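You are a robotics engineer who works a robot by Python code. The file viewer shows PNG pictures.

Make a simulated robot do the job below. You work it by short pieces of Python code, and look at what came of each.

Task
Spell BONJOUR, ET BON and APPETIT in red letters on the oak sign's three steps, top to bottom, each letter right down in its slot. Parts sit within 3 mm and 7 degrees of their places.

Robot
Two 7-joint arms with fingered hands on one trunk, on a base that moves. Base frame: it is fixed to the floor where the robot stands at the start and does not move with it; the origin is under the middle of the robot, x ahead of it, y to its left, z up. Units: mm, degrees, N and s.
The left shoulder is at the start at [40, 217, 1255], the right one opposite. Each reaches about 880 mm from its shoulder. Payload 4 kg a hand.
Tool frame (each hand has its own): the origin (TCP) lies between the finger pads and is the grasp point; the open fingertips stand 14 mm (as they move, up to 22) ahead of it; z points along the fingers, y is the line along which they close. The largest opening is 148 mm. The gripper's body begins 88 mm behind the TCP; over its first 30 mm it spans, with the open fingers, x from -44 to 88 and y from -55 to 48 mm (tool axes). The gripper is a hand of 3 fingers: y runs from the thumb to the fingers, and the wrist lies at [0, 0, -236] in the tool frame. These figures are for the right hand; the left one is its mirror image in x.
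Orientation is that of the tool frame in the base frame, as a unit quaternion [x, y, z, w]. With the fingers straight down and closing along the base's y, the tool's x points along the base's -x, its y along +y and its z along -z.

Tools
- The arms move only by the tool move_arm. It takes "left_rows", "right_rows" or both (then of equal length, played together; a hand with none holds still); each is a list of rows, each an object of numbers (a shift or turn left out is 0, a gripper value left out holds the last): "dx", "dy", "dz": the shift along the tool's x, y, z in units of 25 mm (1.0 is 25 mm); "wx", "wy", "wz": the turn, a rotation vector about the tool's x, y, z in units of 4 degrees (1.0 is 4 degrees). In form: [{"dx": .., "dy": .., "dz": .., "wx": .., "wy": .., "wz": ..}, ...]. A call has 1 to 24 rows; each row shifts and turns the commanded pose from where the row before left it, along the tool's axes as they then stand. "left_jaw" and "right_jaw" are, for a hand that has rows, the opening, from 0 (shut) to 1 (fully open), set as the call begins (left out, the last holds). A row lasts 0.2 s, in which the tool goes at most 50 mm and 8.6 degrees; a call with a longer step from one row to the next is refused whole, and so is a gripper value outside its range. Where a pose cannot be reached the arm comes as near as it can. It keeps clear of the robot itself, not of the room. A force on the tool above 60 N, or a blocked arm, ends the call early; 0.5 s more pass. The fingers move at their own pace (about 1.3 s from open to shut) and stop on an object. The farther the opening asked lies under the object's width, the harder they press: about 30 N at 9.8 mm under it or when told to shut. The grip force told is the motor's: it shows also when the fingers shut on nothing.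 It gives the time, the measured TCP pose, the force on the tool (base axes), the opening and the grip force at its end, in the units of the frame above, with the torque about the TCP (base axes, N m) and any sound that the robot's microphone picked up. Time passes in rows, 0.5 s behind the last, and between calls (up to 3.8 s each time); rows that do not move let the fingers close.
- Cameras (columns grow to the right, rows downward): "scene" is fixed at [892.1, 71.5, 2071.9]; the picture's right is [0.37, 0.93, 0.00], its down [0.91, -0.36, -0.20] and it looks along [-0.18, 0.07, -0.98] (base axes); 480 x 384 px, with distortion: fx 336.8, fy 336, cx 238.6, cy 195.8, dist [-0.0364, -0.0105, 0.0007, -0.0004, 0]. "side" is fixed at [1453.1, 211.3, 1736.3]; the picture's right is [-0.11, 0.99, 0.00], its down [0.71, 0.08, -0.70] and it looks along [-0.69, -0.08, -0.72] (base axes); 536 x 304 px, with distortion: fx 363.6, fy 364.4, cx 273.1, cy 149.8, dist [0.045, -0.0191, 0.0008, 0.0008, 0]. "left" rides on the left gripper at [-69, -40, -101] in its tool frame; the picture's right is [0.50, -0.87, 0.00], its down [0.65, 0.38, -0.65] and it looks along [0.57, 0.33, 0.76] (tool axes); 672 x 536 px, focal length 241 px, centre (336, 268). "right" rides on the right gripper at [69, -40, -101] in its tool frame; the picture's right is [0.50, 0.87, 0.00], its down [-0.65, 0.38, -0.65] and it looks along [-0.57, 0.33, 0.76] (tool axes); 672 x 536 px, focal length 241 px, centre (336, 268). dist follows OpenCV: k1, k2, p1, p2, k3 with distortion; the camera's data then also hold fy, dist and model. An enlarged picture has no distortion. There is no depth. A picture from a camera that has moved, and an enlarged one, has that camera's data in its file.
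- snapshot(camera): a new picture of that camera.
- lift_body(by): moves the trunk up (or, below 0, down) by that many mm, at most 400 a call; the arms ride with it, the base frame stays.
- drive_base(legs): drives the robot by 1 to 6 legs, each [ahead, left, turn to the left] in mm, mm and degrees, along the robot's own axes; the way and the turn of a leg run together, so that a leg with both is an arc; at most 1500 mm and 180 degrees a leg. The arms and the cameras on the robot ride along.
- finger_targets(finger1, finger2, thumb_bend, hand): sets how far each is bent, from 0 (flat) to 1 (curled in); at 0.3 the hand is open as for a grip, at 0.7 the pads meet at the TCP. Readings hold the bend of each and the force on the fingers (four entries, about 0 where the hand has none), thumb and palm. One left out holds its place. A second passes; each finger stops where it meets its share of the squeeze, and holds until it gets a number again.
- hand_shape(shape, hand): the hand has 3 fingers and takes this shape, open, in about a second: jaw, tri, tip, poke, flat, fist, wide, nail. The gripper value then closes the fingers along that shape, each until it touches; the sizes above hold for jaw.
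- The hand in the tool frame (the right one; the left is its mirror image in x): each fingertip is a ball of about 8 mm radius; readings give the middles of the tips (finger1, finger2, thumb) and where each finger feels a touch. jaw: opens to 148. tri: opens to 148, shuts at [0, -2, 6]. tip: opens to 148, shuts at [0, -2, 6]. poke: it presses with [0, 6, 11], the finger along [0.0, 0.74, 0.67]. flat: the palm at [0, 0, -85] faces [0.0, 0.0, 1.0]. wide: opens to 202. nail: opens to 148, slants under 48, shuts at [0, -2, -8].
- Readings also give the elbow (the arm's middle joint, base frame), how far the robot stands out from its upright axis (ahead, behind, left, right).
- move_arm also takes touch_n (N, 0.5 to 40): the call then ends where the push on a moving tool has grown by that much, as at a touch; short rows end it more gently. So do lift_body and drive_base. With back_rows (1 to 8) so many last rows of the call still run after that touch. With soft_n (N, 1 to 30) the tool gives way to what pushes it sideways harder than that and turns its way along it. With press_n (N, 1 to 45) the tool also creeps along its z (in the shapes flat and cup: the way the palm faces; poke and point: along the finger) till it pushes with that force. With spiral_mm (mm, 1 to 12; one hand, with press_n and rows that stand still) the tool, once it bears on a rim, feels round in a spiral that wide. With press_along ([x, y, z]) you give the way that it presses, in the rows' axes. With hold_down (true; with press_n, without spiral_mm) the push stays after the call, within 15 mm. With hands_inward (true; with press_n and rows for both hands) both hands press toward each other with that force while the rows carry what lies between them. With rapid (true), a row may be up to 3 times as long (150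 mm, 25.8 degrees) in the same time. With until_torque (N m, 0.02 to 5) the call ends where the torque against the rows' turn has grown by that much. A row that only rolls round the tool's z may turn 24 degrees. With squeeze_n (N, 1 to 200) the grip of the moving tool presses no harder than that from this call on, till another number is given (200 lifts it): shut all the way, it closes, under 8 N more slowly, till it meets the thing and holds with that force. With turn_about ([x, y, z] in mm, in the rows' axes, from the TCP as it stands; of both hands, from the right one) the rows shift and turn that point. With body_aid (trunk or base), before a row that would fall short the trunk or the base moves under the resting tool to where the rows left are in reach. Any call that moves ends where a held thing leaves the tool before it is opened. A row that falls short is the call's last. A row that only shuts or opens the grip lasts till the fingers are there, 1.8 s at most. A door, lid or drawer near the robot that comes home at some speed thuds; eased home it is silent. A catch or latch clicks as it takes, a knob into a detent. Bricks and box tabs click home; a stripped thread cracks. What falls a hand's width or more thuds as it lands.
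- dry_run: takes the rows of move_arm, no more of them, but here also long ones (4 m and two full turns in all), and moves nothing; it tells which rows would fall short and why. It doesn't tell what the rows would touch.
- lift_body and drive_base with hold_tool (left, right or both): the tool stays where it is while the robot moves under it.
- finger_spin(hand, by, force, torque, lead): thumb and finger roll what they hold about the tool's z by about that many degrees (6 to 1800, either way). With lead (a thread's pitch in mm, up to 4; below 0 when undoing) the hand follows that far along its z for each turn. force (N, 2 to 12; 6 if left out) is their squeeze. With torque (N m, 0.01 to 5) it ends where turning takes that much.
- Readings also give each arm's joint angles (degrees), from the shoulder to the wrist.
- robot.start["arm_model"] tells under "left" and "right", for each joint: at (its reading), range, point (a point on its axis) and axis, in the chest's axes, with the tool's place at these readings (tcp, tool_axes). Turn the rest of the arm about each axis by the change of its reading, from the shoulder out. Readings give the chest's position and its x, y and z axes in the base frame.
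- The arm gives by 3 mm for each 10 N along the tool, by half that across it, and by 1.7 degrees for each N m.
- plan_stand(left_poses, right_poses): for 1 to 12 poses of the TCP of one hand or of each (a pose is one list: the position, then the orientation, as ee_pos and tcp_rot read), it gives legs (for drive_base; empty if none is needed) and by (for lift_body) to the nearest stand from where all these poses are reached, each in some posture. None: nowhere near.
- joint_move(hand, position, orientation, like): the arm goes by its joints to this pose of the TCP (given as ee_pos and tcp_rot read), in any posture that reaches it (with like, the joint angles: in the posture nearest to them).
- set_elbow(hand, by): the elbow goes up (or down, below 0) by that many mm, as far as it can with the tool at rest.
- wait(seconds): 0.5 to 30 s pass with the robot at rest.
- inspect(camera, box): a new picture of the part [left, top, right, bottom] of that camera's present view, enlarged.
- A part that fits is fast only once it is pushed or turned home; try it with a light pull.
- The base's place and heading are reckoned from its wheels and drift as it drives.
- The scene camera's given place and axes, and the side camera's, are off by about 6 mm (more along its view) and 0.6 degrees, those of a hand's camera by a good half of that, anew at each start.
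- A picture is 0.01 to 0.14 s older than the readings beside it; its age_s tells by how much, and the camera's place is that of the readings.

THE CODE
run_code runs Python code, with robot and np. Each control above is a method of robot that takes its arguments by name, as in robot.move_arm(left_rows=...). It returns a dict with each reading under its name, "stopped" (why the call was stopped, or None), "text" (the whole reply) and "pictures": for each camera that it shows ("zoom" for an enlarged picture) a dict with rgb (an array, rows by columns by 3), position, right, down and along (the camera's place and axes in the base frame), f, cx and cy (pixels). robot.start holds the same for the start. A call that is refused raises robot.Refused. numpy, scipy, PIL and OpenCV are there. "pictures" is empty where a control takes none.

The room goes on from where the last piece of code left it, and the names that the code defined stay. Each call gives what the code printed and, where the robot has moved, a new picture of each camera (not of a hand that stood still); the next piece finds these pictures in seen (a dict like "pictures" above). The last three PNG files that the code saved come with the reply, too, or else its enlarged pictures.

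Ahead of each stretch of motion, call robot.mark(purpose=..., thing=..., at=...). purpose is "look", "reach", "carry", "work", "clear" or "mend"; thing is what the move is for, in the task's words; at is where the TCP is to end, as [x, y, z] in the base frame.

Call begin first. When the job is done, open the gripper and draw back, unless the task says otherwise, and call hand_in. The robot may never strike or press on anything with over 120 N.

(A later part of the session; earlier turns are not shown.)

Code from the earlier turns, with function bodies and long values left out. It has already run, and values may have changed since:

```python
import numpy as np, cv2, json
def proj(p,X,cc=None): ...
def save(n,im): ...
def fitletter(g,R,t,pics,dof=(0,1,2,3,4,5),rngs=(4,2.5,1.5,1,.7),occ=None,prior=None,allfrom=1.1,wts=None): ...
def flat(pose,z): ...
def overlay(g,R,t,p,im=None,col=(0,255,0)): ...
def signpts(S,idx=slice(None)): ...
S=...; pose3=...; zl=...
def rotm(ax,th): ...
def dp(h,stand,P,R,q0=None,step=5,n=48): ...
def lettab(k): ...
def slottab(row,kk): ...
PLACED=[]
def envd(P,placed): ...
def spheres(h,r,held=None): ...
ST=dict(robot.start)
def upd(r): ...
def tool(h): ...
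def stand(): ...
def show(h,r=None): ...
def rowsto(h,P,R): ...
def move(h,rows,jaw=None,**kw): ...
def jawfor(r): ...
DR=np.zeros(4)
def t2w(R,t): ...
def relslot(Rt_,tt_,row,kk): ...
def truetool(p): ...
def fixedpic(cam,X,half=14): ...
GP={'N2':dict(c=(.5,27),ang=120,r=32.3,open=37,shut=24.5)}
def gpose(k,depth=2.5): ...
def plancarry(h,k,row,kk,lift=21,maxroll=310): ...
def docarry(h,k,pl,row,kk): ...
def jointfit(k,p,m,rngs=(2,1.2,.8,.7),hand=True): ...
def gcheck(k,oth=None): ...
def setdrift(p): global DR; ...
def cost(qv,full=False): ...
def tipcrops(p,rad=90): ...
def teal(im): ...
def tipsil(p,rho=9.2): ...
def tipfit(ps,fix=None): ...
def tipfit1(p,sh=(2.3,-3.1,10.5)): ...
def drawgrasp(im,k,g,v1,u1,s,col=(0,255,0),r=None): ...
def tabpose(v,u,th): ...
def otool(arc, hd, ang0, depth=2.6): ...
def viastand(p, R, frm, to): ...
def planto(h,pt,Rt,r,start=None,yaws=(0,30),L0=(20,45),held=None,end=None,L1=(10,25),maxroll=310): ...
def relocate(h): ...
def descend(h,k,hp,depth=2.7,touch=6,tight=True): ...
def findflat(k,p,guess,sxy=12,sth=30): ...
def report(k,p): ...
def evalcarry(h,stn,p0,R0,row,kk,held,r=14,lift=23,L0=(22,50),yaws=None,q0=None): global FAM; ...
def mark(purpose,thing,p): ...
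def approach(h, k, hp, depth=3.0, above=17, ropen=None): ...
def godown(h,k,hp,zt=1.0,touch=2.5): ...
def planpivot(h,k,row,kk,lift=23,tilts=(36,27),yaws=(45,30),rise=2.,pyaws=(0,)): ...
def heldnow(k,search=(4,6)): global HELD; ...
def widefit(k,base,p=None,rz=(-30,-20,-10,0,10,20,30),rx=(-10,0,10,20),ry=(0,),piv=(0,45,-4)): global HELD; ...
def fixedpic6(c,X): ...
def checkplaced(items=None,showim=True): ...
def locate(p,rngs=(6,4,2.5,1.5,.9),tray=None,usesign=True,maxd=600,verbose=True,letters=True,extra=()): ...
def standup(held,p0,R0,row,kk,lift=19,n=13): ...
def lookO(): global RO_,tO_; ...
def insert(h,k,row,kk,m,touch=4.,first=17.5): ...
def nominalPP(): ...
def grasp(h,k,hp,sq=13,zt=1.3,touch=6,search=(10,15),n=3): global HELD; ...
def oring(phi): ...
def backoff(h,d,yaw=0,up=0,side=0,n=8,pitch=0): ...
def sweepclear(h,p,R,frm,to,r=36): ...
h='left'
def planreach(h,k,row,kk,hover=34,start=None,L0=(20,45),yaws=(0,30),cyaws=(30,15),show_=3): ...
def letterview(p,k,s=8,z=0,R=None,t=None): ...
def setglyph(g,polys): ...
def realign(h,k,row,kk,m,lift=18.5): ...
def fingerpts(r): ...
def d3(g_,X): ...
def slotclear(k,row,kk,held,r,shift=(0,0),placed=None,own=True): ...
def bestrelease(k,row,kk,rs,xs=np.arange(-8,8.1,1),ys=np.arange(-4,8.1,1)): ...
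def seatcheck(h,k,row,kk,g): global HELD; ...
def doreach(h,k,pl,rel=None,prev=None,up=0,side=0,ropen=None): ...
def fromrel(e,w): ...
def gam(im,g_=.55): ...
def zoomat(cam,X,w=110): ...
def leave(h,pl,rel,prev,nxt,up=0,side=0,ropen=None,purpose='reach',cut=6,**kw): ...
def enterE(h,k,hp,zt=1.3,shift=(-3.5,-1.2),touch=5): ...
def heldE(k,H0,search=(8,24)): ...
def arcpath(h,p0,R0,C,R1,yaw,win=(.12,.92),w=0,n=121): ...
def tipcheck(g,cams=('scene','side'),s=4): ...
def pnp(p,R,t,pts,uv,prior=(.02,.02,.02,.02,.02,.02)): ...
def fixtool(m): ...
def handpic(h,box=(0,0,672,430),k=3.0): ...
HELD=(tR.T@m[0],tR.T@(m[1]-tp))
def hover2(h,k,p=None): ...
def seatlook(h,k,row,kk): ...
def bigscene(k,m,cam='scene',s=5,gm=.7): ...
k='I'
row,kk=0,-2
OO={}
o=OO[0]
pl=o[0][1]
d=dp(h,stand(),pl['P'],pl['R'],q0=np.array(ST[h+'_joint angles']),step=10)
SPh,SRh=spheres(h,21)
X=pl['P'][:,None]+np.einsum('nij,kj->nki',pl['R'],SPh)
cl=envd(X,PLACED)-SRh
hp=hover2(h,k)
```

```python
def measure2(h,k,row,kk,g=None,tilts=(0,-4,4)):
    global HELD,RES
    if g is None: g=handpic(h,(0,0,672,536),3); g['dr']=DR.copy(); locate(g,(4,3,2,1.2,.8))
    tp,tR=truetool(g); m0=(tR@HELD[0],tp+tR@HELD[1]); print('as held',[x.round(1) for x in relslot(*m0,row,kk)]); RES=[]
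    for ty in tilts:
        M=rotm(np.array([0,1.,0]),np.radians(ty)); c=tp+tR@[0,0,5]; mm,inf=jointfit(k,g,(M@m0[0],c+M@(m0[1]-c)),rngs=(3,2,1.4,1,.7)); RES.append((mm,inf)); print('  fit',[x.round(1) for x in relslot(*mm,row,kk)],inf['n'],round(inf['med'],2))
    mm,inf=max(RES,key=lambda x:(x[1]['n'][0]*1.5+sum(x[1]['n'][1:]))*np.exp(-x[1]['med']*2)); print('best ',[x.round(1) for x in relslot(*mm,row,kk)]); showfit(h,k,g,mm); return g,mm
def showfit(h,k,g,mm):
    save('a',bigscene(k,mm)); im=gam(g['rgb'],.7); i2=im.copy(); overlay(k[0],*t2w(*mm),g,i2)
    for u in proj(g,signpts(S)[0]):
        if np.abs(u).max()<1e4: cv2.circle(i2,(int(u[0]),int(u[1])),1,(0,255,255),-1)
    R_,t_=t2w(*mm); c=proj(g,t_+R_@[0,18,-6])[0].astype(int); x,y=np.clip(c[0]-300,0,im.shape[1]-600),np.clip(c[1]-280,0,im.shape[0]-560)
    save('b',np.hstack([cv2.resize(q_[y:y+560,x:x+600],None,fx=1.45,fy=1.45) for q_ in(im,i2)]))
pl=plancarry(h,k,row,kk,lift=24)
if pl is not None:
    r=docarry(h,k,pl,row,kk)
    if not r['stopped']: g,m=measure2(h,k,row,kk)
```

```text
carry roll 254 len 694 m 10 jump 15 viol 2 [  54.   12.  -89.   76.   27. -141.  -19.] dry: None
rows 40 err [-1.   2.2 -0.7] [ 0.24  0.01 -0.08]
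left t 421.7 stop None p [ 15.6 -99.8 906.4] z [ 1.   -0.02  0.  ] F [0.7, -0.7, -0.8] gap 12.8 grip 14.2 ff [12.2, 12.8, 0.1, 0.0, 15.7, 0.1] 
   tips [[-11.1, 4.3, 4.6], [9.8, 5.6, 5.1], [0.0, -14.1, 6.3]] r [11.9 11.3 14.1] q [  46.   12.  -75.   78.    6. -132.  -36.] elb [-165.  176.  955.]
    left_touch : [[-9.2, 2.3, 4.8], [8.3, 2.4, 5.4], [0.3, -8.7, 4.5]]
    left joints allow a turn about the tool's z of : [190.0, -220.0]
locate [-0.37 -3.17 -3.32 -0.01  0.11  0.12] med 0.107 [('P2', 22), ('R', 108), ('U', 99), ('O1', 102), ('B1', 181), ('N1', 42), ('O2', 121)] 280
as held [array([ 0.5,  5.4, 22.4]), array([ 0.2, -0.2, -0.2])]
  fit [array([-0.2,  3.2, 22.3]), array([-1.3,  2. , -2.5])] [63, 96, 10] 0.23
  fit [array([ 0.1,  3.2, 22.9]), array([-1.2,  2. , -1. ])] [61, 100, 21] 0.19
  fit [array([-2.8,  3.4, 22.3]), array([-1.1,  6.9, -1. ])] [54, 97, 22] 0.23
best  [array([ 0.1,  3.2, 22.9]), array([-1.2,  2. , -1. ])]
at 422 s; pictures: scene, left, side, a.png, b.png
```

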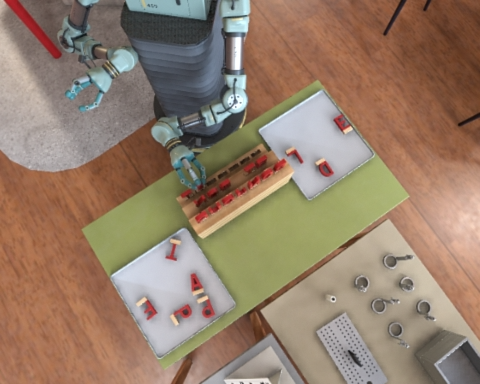

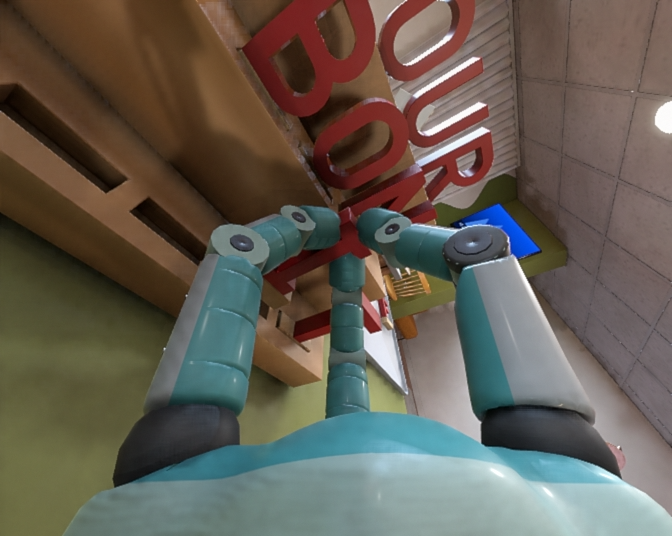

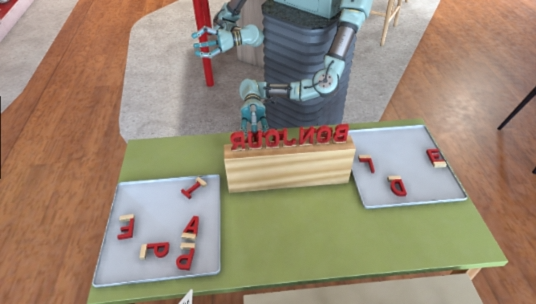

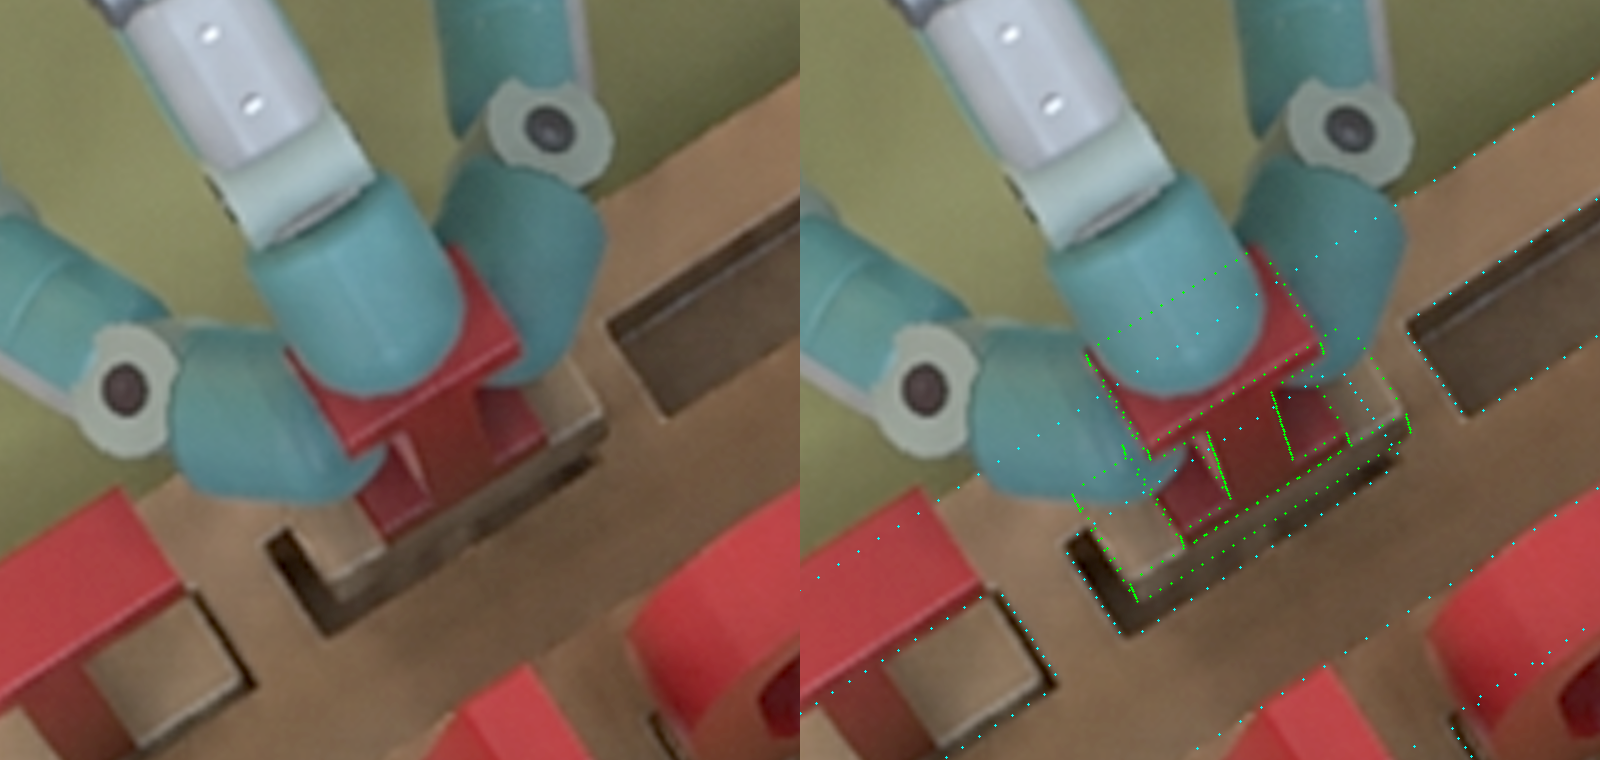

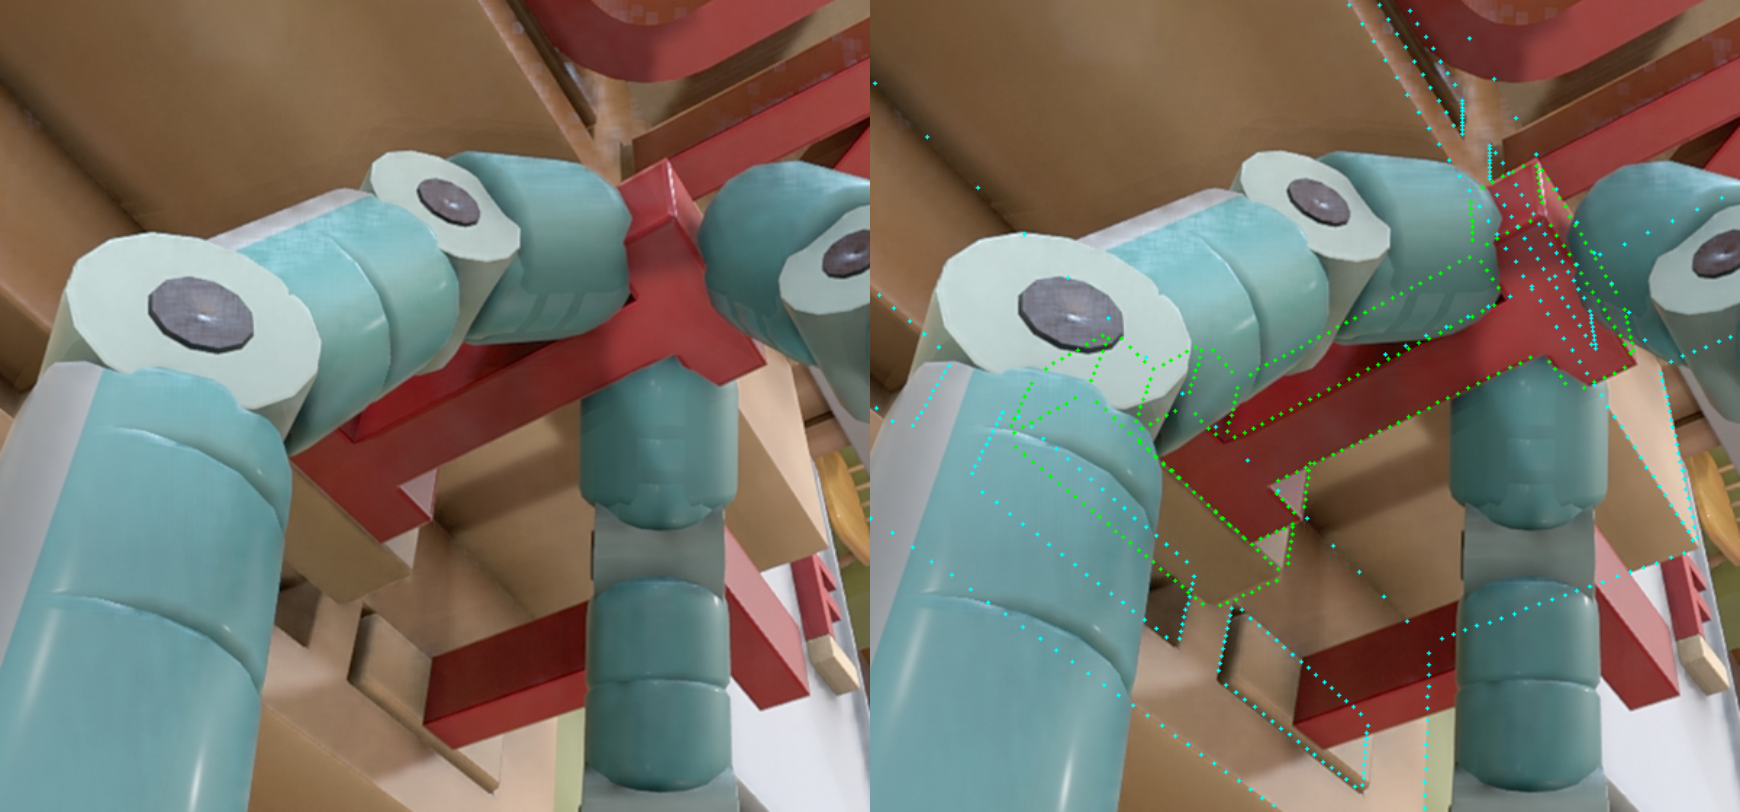

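```python
Rb,tb=slottab(row,kk); m=fromrel((.4,3.1,22.9),(-1.2,1.8,-.6)); r=insert(h,k,row,kk,m); g,m=seatlook(h,k,row,kk)
```

```text
left t 425.7 stop stopped in row 16 (left hand): the force on the tool changed by as much as was asked; the commanded pose now lies on the row's line, as far along as the tool got p [  12.1 -105.7  884. ] z [ 1.   -0.01  0.04] F [0.0, 0.3, 2.5] gap 13.0 grip 13.6 ff [12.2, 11.8, 0.0, 0.0, 17.8, 0.1] 
   tips [[-11.3, 5.1, 5.0], [10.0, 4.6, 5.6], [-0.6, -15.2, 6.0]] r [12.4 11.  15.2] q [  46.    9.  -79.   70.    6. -131.  -32.] elb [-178.  169.  956.]
    left_touch : [[-9.5, 1.2, 6.4], [8.1, 1.1, 5.1], [0.5, -10.0, 6.7]]
    left joints allow a turn about the tool's z of : [190.0, -240.0]
    stopped in row 16 (left hand) : the force on the tool changed by as much as was asked; the commanded pose now lies on the row's line, as far along as the tool got
left to seat [-1.1 -1.4 -1.3]
locate [ 0.35 -1.81 -3.52 -0.04  0.19  0.1 ] med 0.117 [('F', 85), ('R', 87), ('U', 88), ('O1', 61), ('B1', 133), ('N1', 73), ('O2', 144), ('T3', 34)] 276
seat [0.1 0.4 2. ] [ 0.5 -0.1 -0.1] [51, 43, 0] 0.1 tcp in letter [-0.4 51.2 -0.3]
at 426 s; pictures: scene, left, side, a.png, b.png
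```

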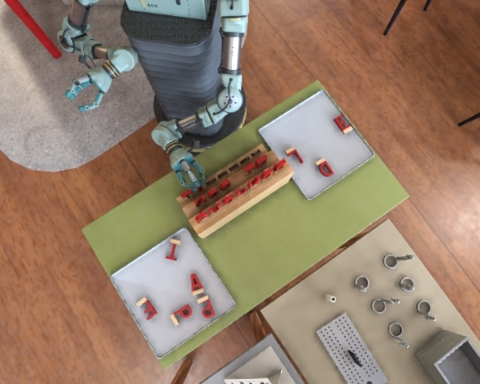

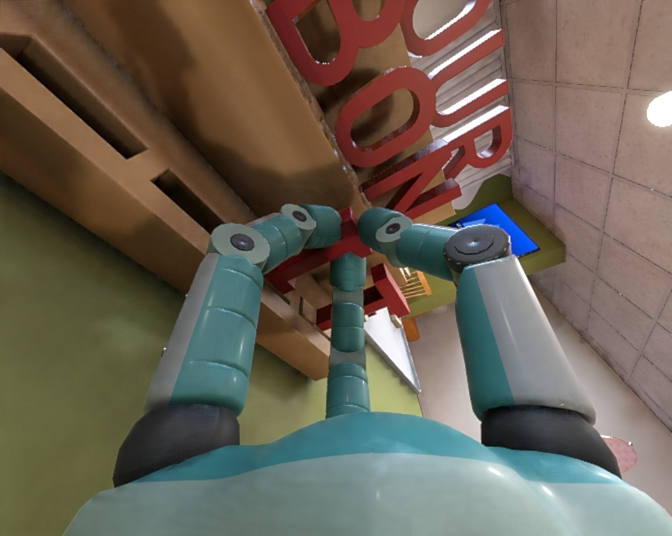

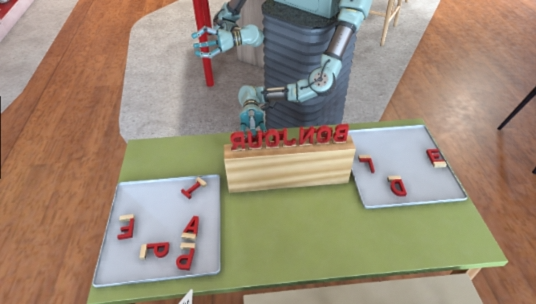

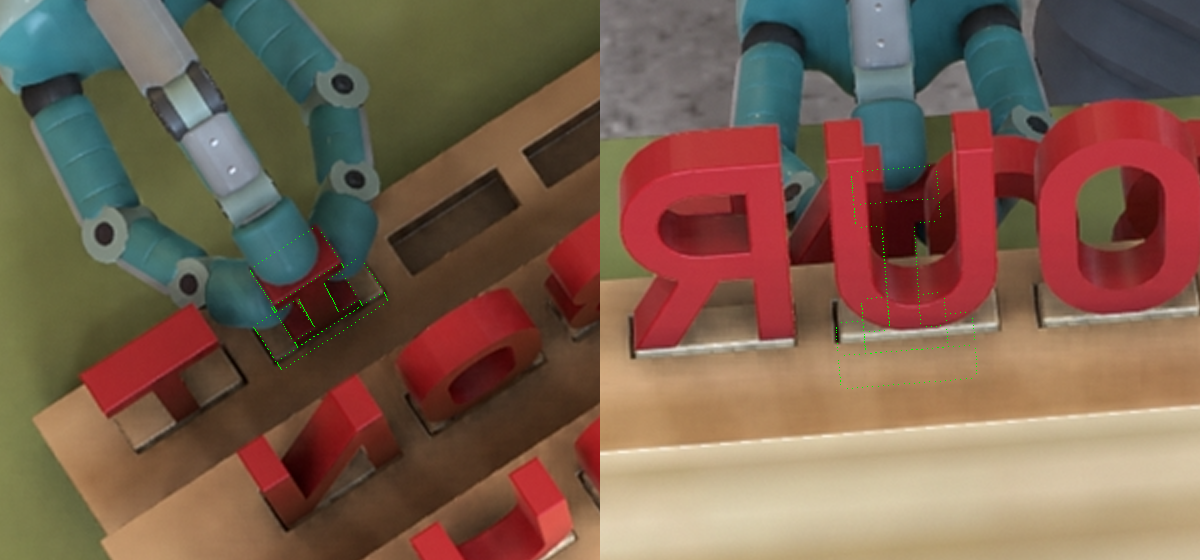

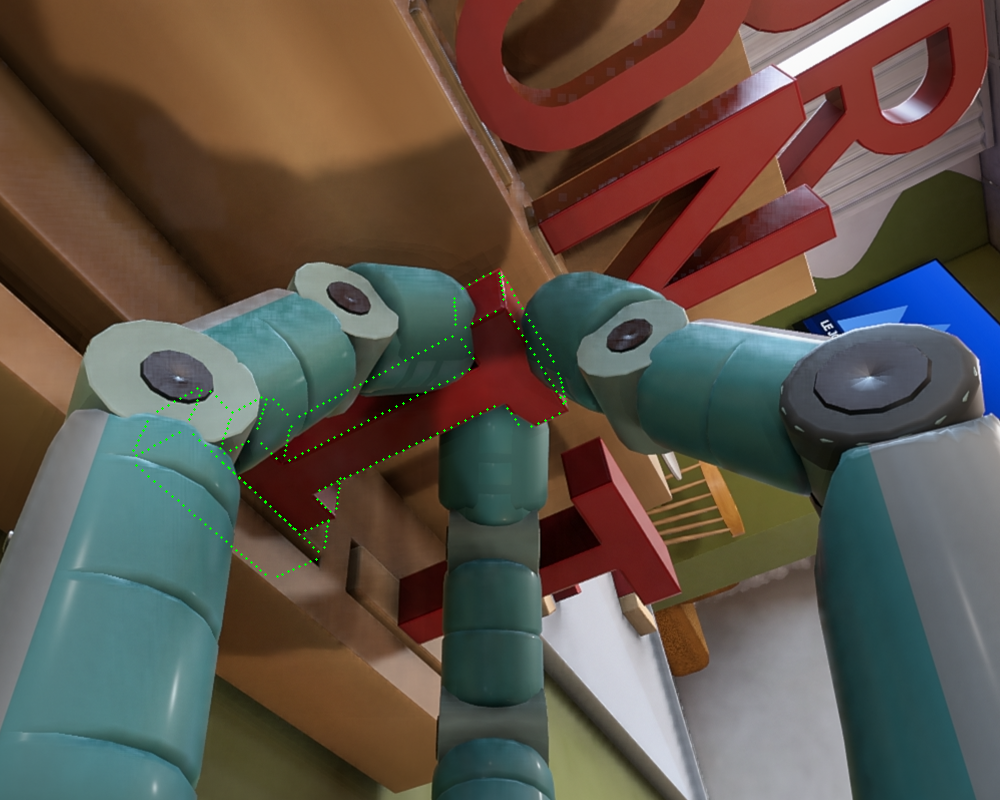

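```python
bestrelease('I',0,-2,(20.5,)); PLACED.append(('I',0,-2)); nominalPP()
k='E2'; row,kk=0,0; R_,t_=flat(pose3[k],zl); pss=[fixedpic(c,t_+R_@[0,25,0]) for c in('scene','side')]
R2,t2,inf=fitletter(k[0],R_,t_,pss,dof=(0,1,5),rngs=(2,1.2,.8),prior=[.1]*6); print(inf)
OO={}
for a in(0,120):
    GP[k]=dict(c=(-28.,34.5),ang=a,r=26,open=33,shut=22); OO[a]=planreach(h,k,row,kk,yaws=(0,20),cyaws=(30,15),show_=4,hover=32)
```

```text
20.5 (np.float64(0.0), np.float64(0.0)) {'own': [3.0, 3.2, 3.6], 'T3': [6.7, 41.8, 25.1], 'step': [20.9, 21.2, 65.6]}
{'n': [363, 354], 'med': 0.21235077248978743, 'x': array([ 0.07, -0.16, -0.04])}
cost 10012 | reach yaw 20 roll -179 m 9 j 13 viol 5 n 30 [  -5.   58.   32.   80.  103. -135.   66.] | carry yaw 15 roll 178 m 17 j 19 [  24.   23.  -57.   99.  -15. -122.  -50.] 
    dry None | all None
cam -60 ok
cost 10159 | reach yaw 20 roll -59 m 9 j 15 viol 4 n 21 [  -9.   62.   29.   80.  104. -128.  -56.] | carry yaw 15 roll 178 m 15 j 19 [  34.   27.  -73.   99.    6. -140. -151.] 
    dry None | all None
cam 60 ok
at 426 s; pictures: scene, side, 2213_zoom.png, 2214_zoom.png
```

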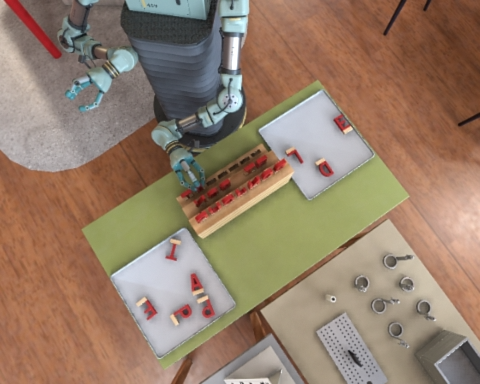

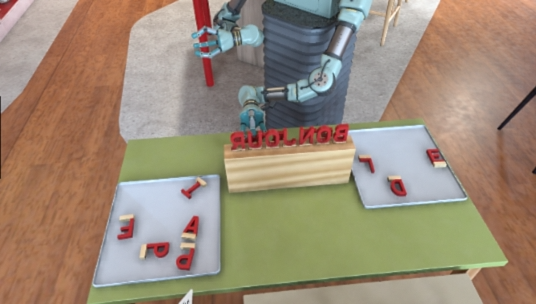

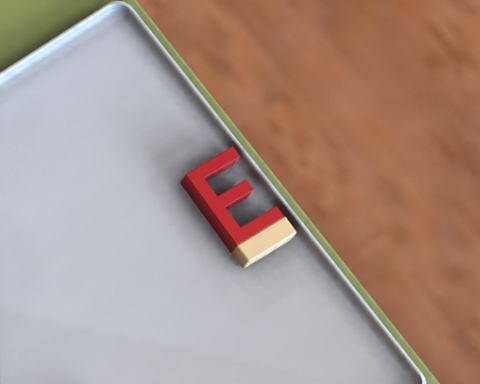

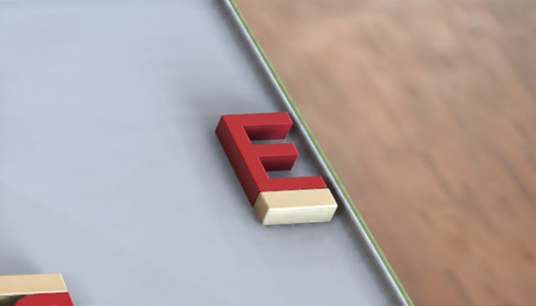

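```python
GP[k]['ang']=120; o=OO[120]; YAW=o[0][2]; pl=o[0][1]
SPh,SRh=spheres(h,33); X=pl['P'][:,None]+np.einsum('nij,kj->nki',pl['R'],SPh); cl=envd(X,PLACED)-SRh; print(cl[::12].min(1).round())
r=doreach(h,k,pl,rel=20.5,prev='I'); checkplaced(); nominalPP(); hp=hover2(h,k)
```

```text
[-12.  -3.  10.  19.  24.  27.  44.  45.  37.  29.  27.  36.  50.  69.  62.  54.  45.  37.  30.  22.  14.]
left t 432.4 stop None p [ 95.9 494.8 852.2] z [-0. -0. -1.] F [-0.2, 0.7, 0.3] gap 51.2 grip 0.0 ff [0.0, 0.0, 0.0, 0.0, 0.1, 0.1] 
   tips [[-27.6, 16.2, 5.4], [29.5, 16.0, 5.7], [0.1, -34.1, 5.1]] r [32.  33.6 34.1] q [ -12.   63.   31.   82.  106. -127.  -55.] elb [-169.  573. 1046.]
    left joints allow a turn about the tool's z of : [130.0, -230.0]
err [-1.6  4.1  0.9]
placed I [-2.   0.3  1.9] [ 0.1  1.4 -0.1] [129] 0.11
locate [ 0.69 -4.47 -3.09  0.    0.    0.  ] med 0.118 [('D', 138), ('L', 115), ('E2', 265)] 4
letter refit [266] [-0.1 -0.   0. ] 0.05
true-read [ 0.78  3.96 -3.71] [0.03 0.15 0.  ]
E2 at [132.8 517.5 816.8] heading 177.9 tips in letter [[-20.4, 67.5, 26.4], [-48.5, 17.8, 25.9], [9.6, 18.5, 26.5]] tcp [-20.   35.5  31.7]
at 432 s; pictures: scene, left, side, c.png, a.png
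```

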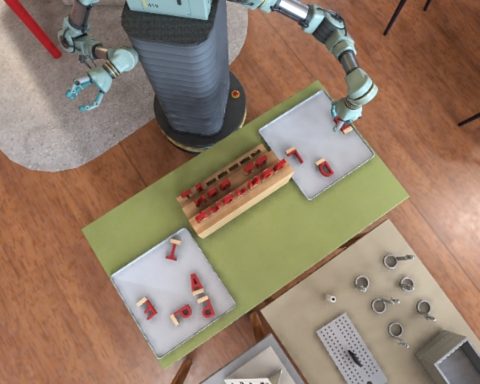

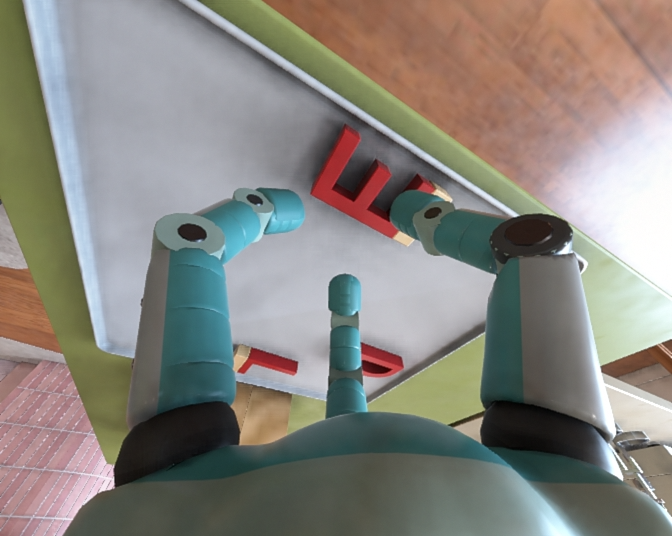

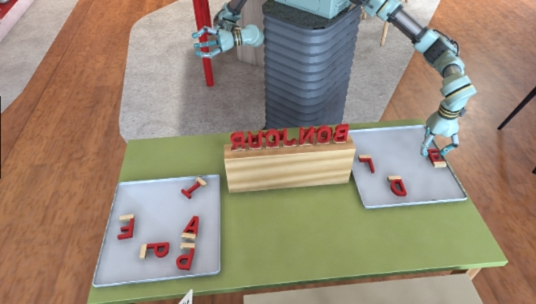

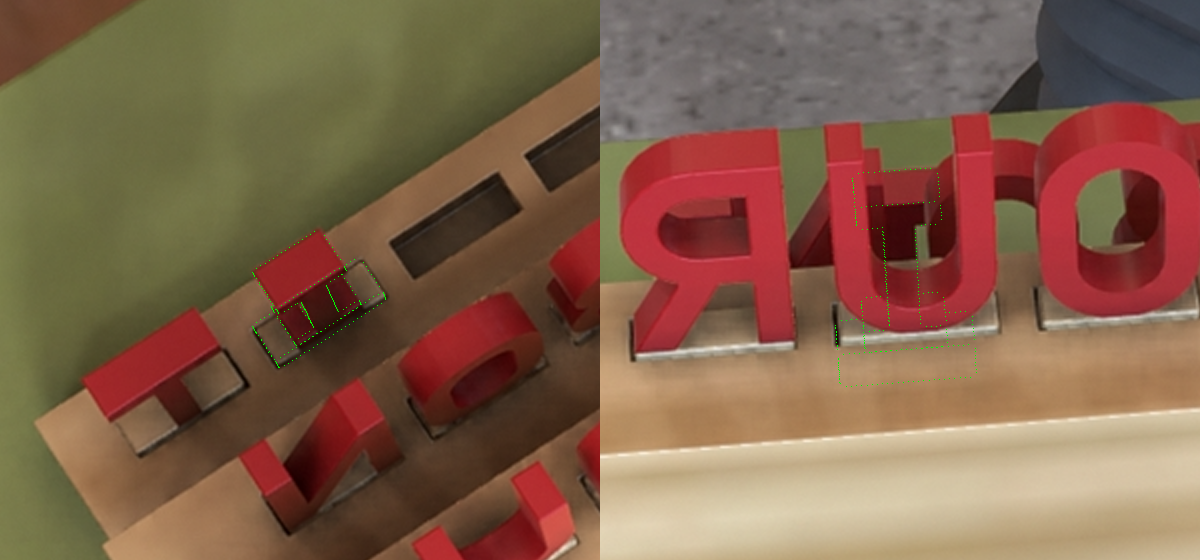

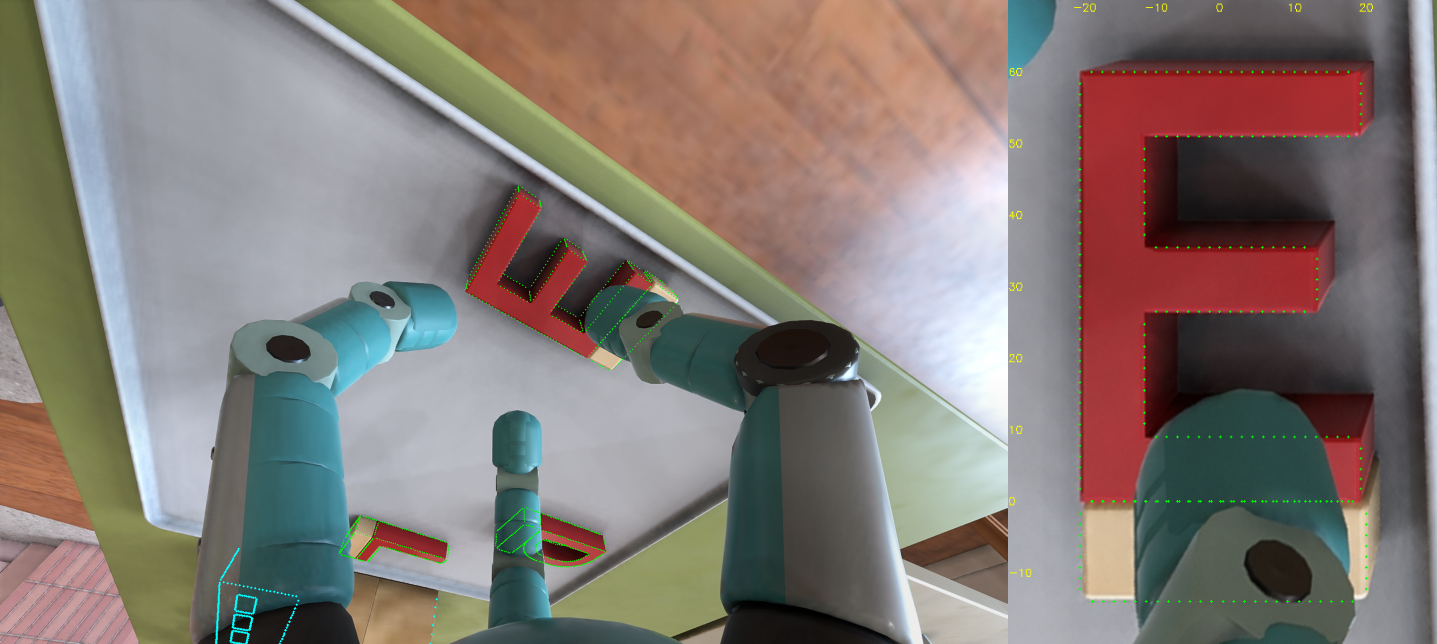

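```python
Ra,ta=lettab(k); p0,R0=tool(h)
D=np.array([(-5,-.2,-6),(-9,-.3,-13),(-9.6,-.3,-19),(-9.6,-.3,-23),(-10.5,-.3,-25.5),(-14,-.3,-25.7),(-20,-.3,-25.7),(-27,-.3,-25.7),(-32,-.3,-25.7),(-33.6,-.3,-25.5),(-31.5,0,-20),(-28,1,-12),(-18,4,-7),(-8,7.5,-6)])
P=p0+D@Ra.T; mark('work','letter E',P[9]); r=move(h,rowsto(h,P,[R0]*len(P)),touch_n=4); show(h,r)
pose3[k]=tabpose(132.1,497.7,pose3[k][2]-S[2]); p=handpic(h); p['dr']=DR.copy(); p['nz']=hp['nz'].copy()
pose3[k]=findflat(k,p,[pose3[k]+[0,0,a] for a in(0,-7,7,-14,14)]); GP[k].update(c=(-3.4,44.8),open=33,shut=22); hp=hover2(h,k,p); gcheck(k)
```

```text
left t 437.7 stop None p [ 88.7 483.1 845.8] z [ 0.  0. -1.] F [-0.3, 0.0, -0.3] gap 51.2 grip 0.1 ff [0.0, 0.1, 0.0, 0.1, 0.0, 0.1] 
   tips [[-27.6, 16.2, 5.4], [29.5, 16.0, 5.7], [0.1, -34.1, 5.1]] r [32.  33.6 34.1] q [ -14.   62.   31.   85.  106. -126.  -53.] elb [-175.  573. 1043.]
    left joints allow a turn about the tool's z of : [130.0, -230.0]
[259] 0.12
locate [ 0.7  -4.52 -2.48  0.    0.    0.  ] med 0.157 [('D', 206), ('L', 135), ('E2', 259)] 3
letter refit [258] [-0.1 -0.   0. ] 0.11
true-read [-1.46  6.78 -2.75] [-0.11  0.15 -0.01]
E2 at [131.7 491.5 816.8] heading 168.2 tips in letter [[-16.5, 74.7, 20.9], [-35.9, 20.9, 20.5], [21.3, 31.4, 21.0]] tcp [-10.7  43.2  26.2]
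E2 open tips [[25.2, 28.3], [-32.0, 28.3], [-3.4, 77.8]] own [3.9 4.  9.8] tray [ 8.7 42.  29. ] contacts [[20.0, 32.0, 26.0, 30.0], [-26.0, 32.0, 26.0, 30.0], [-3.0, 66.0, 22.0, 0.0]]
at 438 s; pictures: scene, left, side, a.png
```

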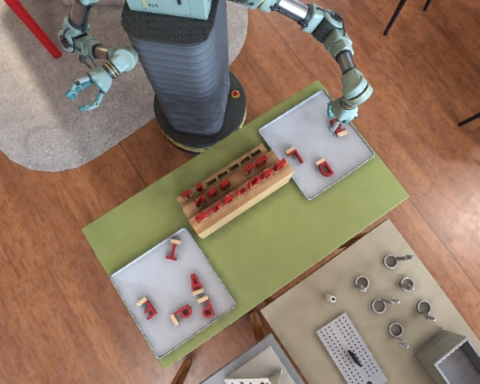

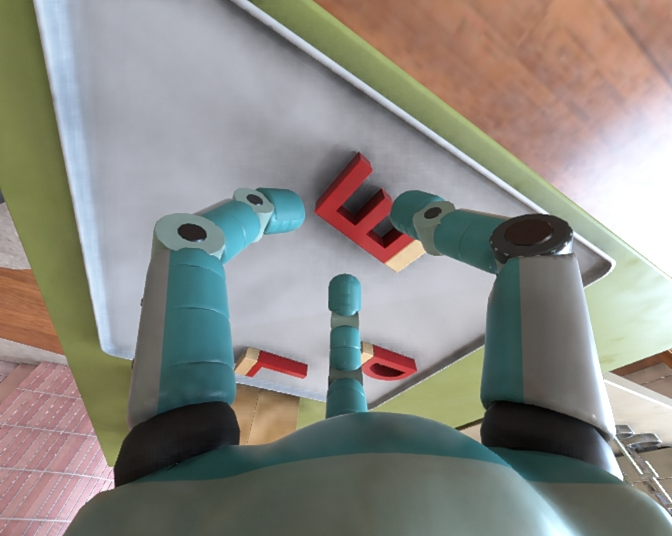

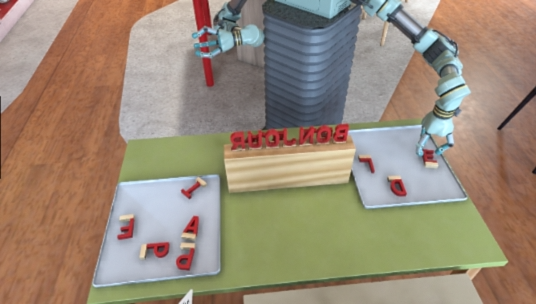

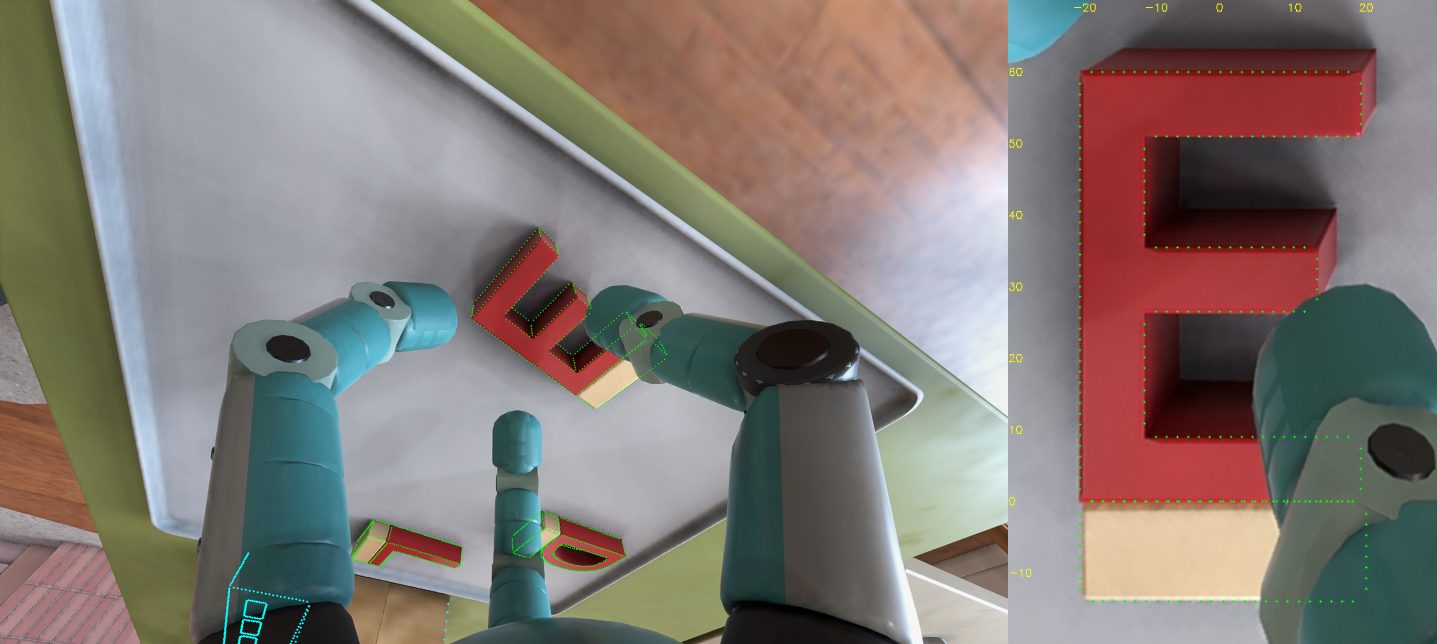

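```python
r=descend(h,k,hp,1.3); pt,Rt=gpose(k,1.3); HE=heldE(k,(Rt.T,-Rt.T@pt),search=(4,6))
```

```text
err above [0.1 0.9 0.9]
left t 440.3 stop None p [ 88.9 489.9 819.8] z [ 0. -0. -1.] F [-0.4, -0.2, 0.0] gap 51.2 grip 0.0 ff [0.0, 0.0, 0.0, 0.0, 0.0, 0.0] 
   tips [[-27.6, 16.2, 5.4], [29.5, 16.0, 5.7], [0.1, -34.1, 5.1]] r [32.  33.6 34.1] q [ -11.   57.   31.   83.  100. -126.  -67.] elb [-183.  563. 1019.]
    left joints allow a turn about the tool's z of : [110.0, -240.0]
err [ 0.3 -0.7 -1.1]
held n [282] med 0.06 tips in letter [[-5.4, 75.8, -5.8], [-33.6, 26.2, -5.6], [24.4, 26.8, -5.4]] sdf [15.8 13.6 11.2] turn [ 0.3 -0.4 -0.2]
tcp [-5.1 43.8 -0.2] dirs [-120.   -0.  120.]
at 440 s; pictures: scene, left, side, b.png
```

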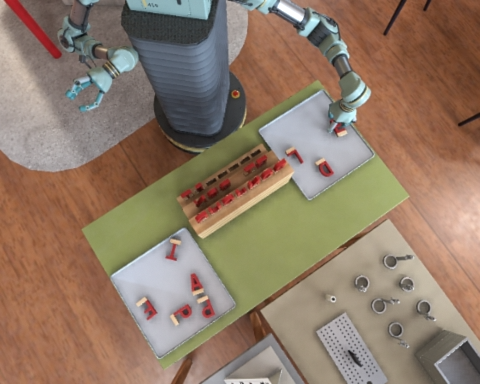

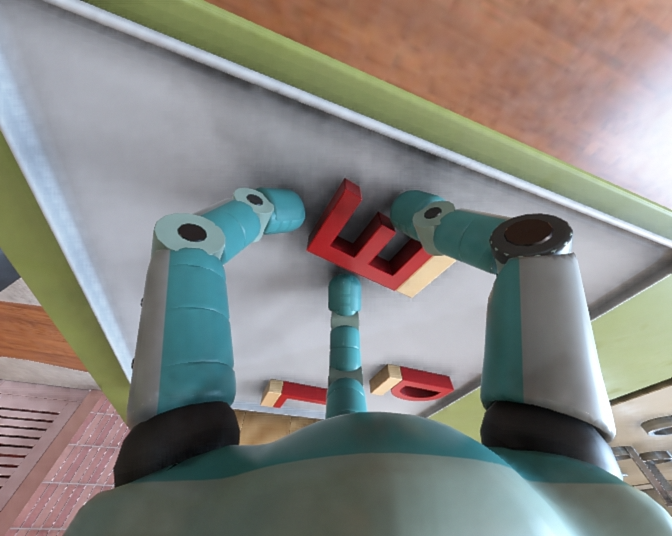

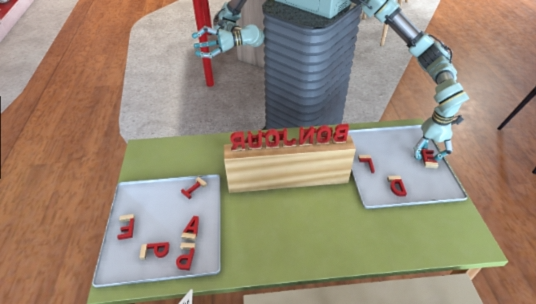

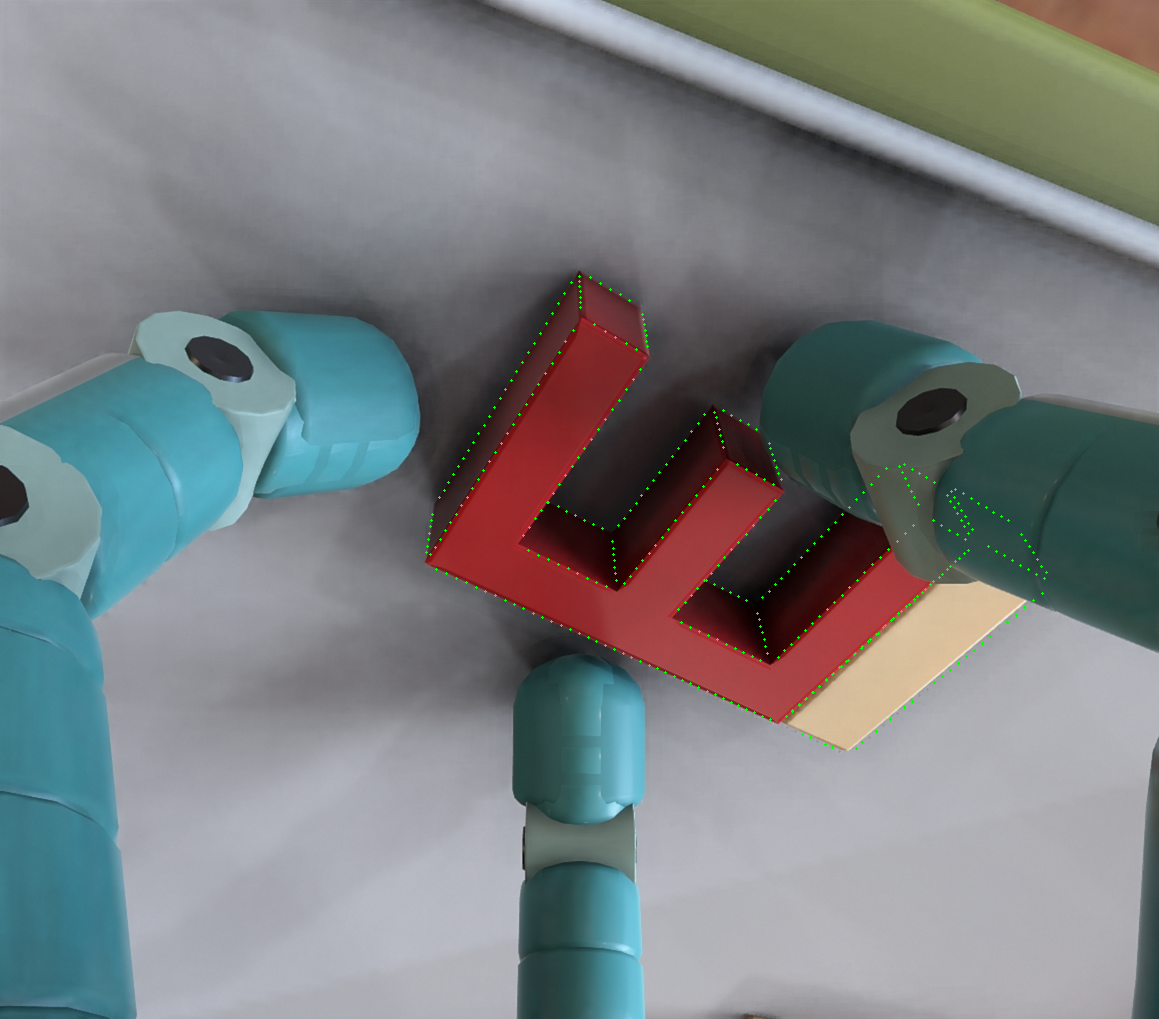

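```python
mark('work','letter E',tool(h)[0]); r=move(h,[{}]*4,jaw=jawfor(21.5),squeeze_n=15); show(h,r); HELD=heldE(k,HE,search=(8,15))
```

```text
left t 441.7 stop None p [ 88.9 489.8 819.7] z [ 0. -0. -1.] F [-1.0, 0.9, 0.6] gap 38.6 grip 10.1 ff [5.8, 8.3, 0.0, 0.1, 7.8, 0.0] 
   tips [[-20.8, 11.3, 3.5], [21.8, 13.3, 4.5], [0.4, -26.3, 5.6]] r [23.7 25.5 26.3] q [ -11.   57.   31.   83.  100. -126.  -67.] elb [-182.  562. 1022.]
    left_mean force : [-0.17, 0.41, 0.14]
    left_touch : [[-14.9, 8.3, 4.4], [18.9, 7.6, 5.1], [2.6, -20.9, 4.7]]
    right_mean force : [-0.13, 0.1, 0.02]
    left joints allow a turn about the tool's z of : [110.0, -240.0]
held n [231] med 0.06 tips in letter [[-0.1, 67.1, -5.8], [-24.3, 31.9, -5.9], [20.6, 29.1, -6.8]] sdf [7.1 4.3 7.4] turn [1.3 0.6 2.1]
tcp [-1.5 43.5 -1.7] dirs [-118.    2.  122.]
at 442 s; pictures: scene, left, side, b.png
```

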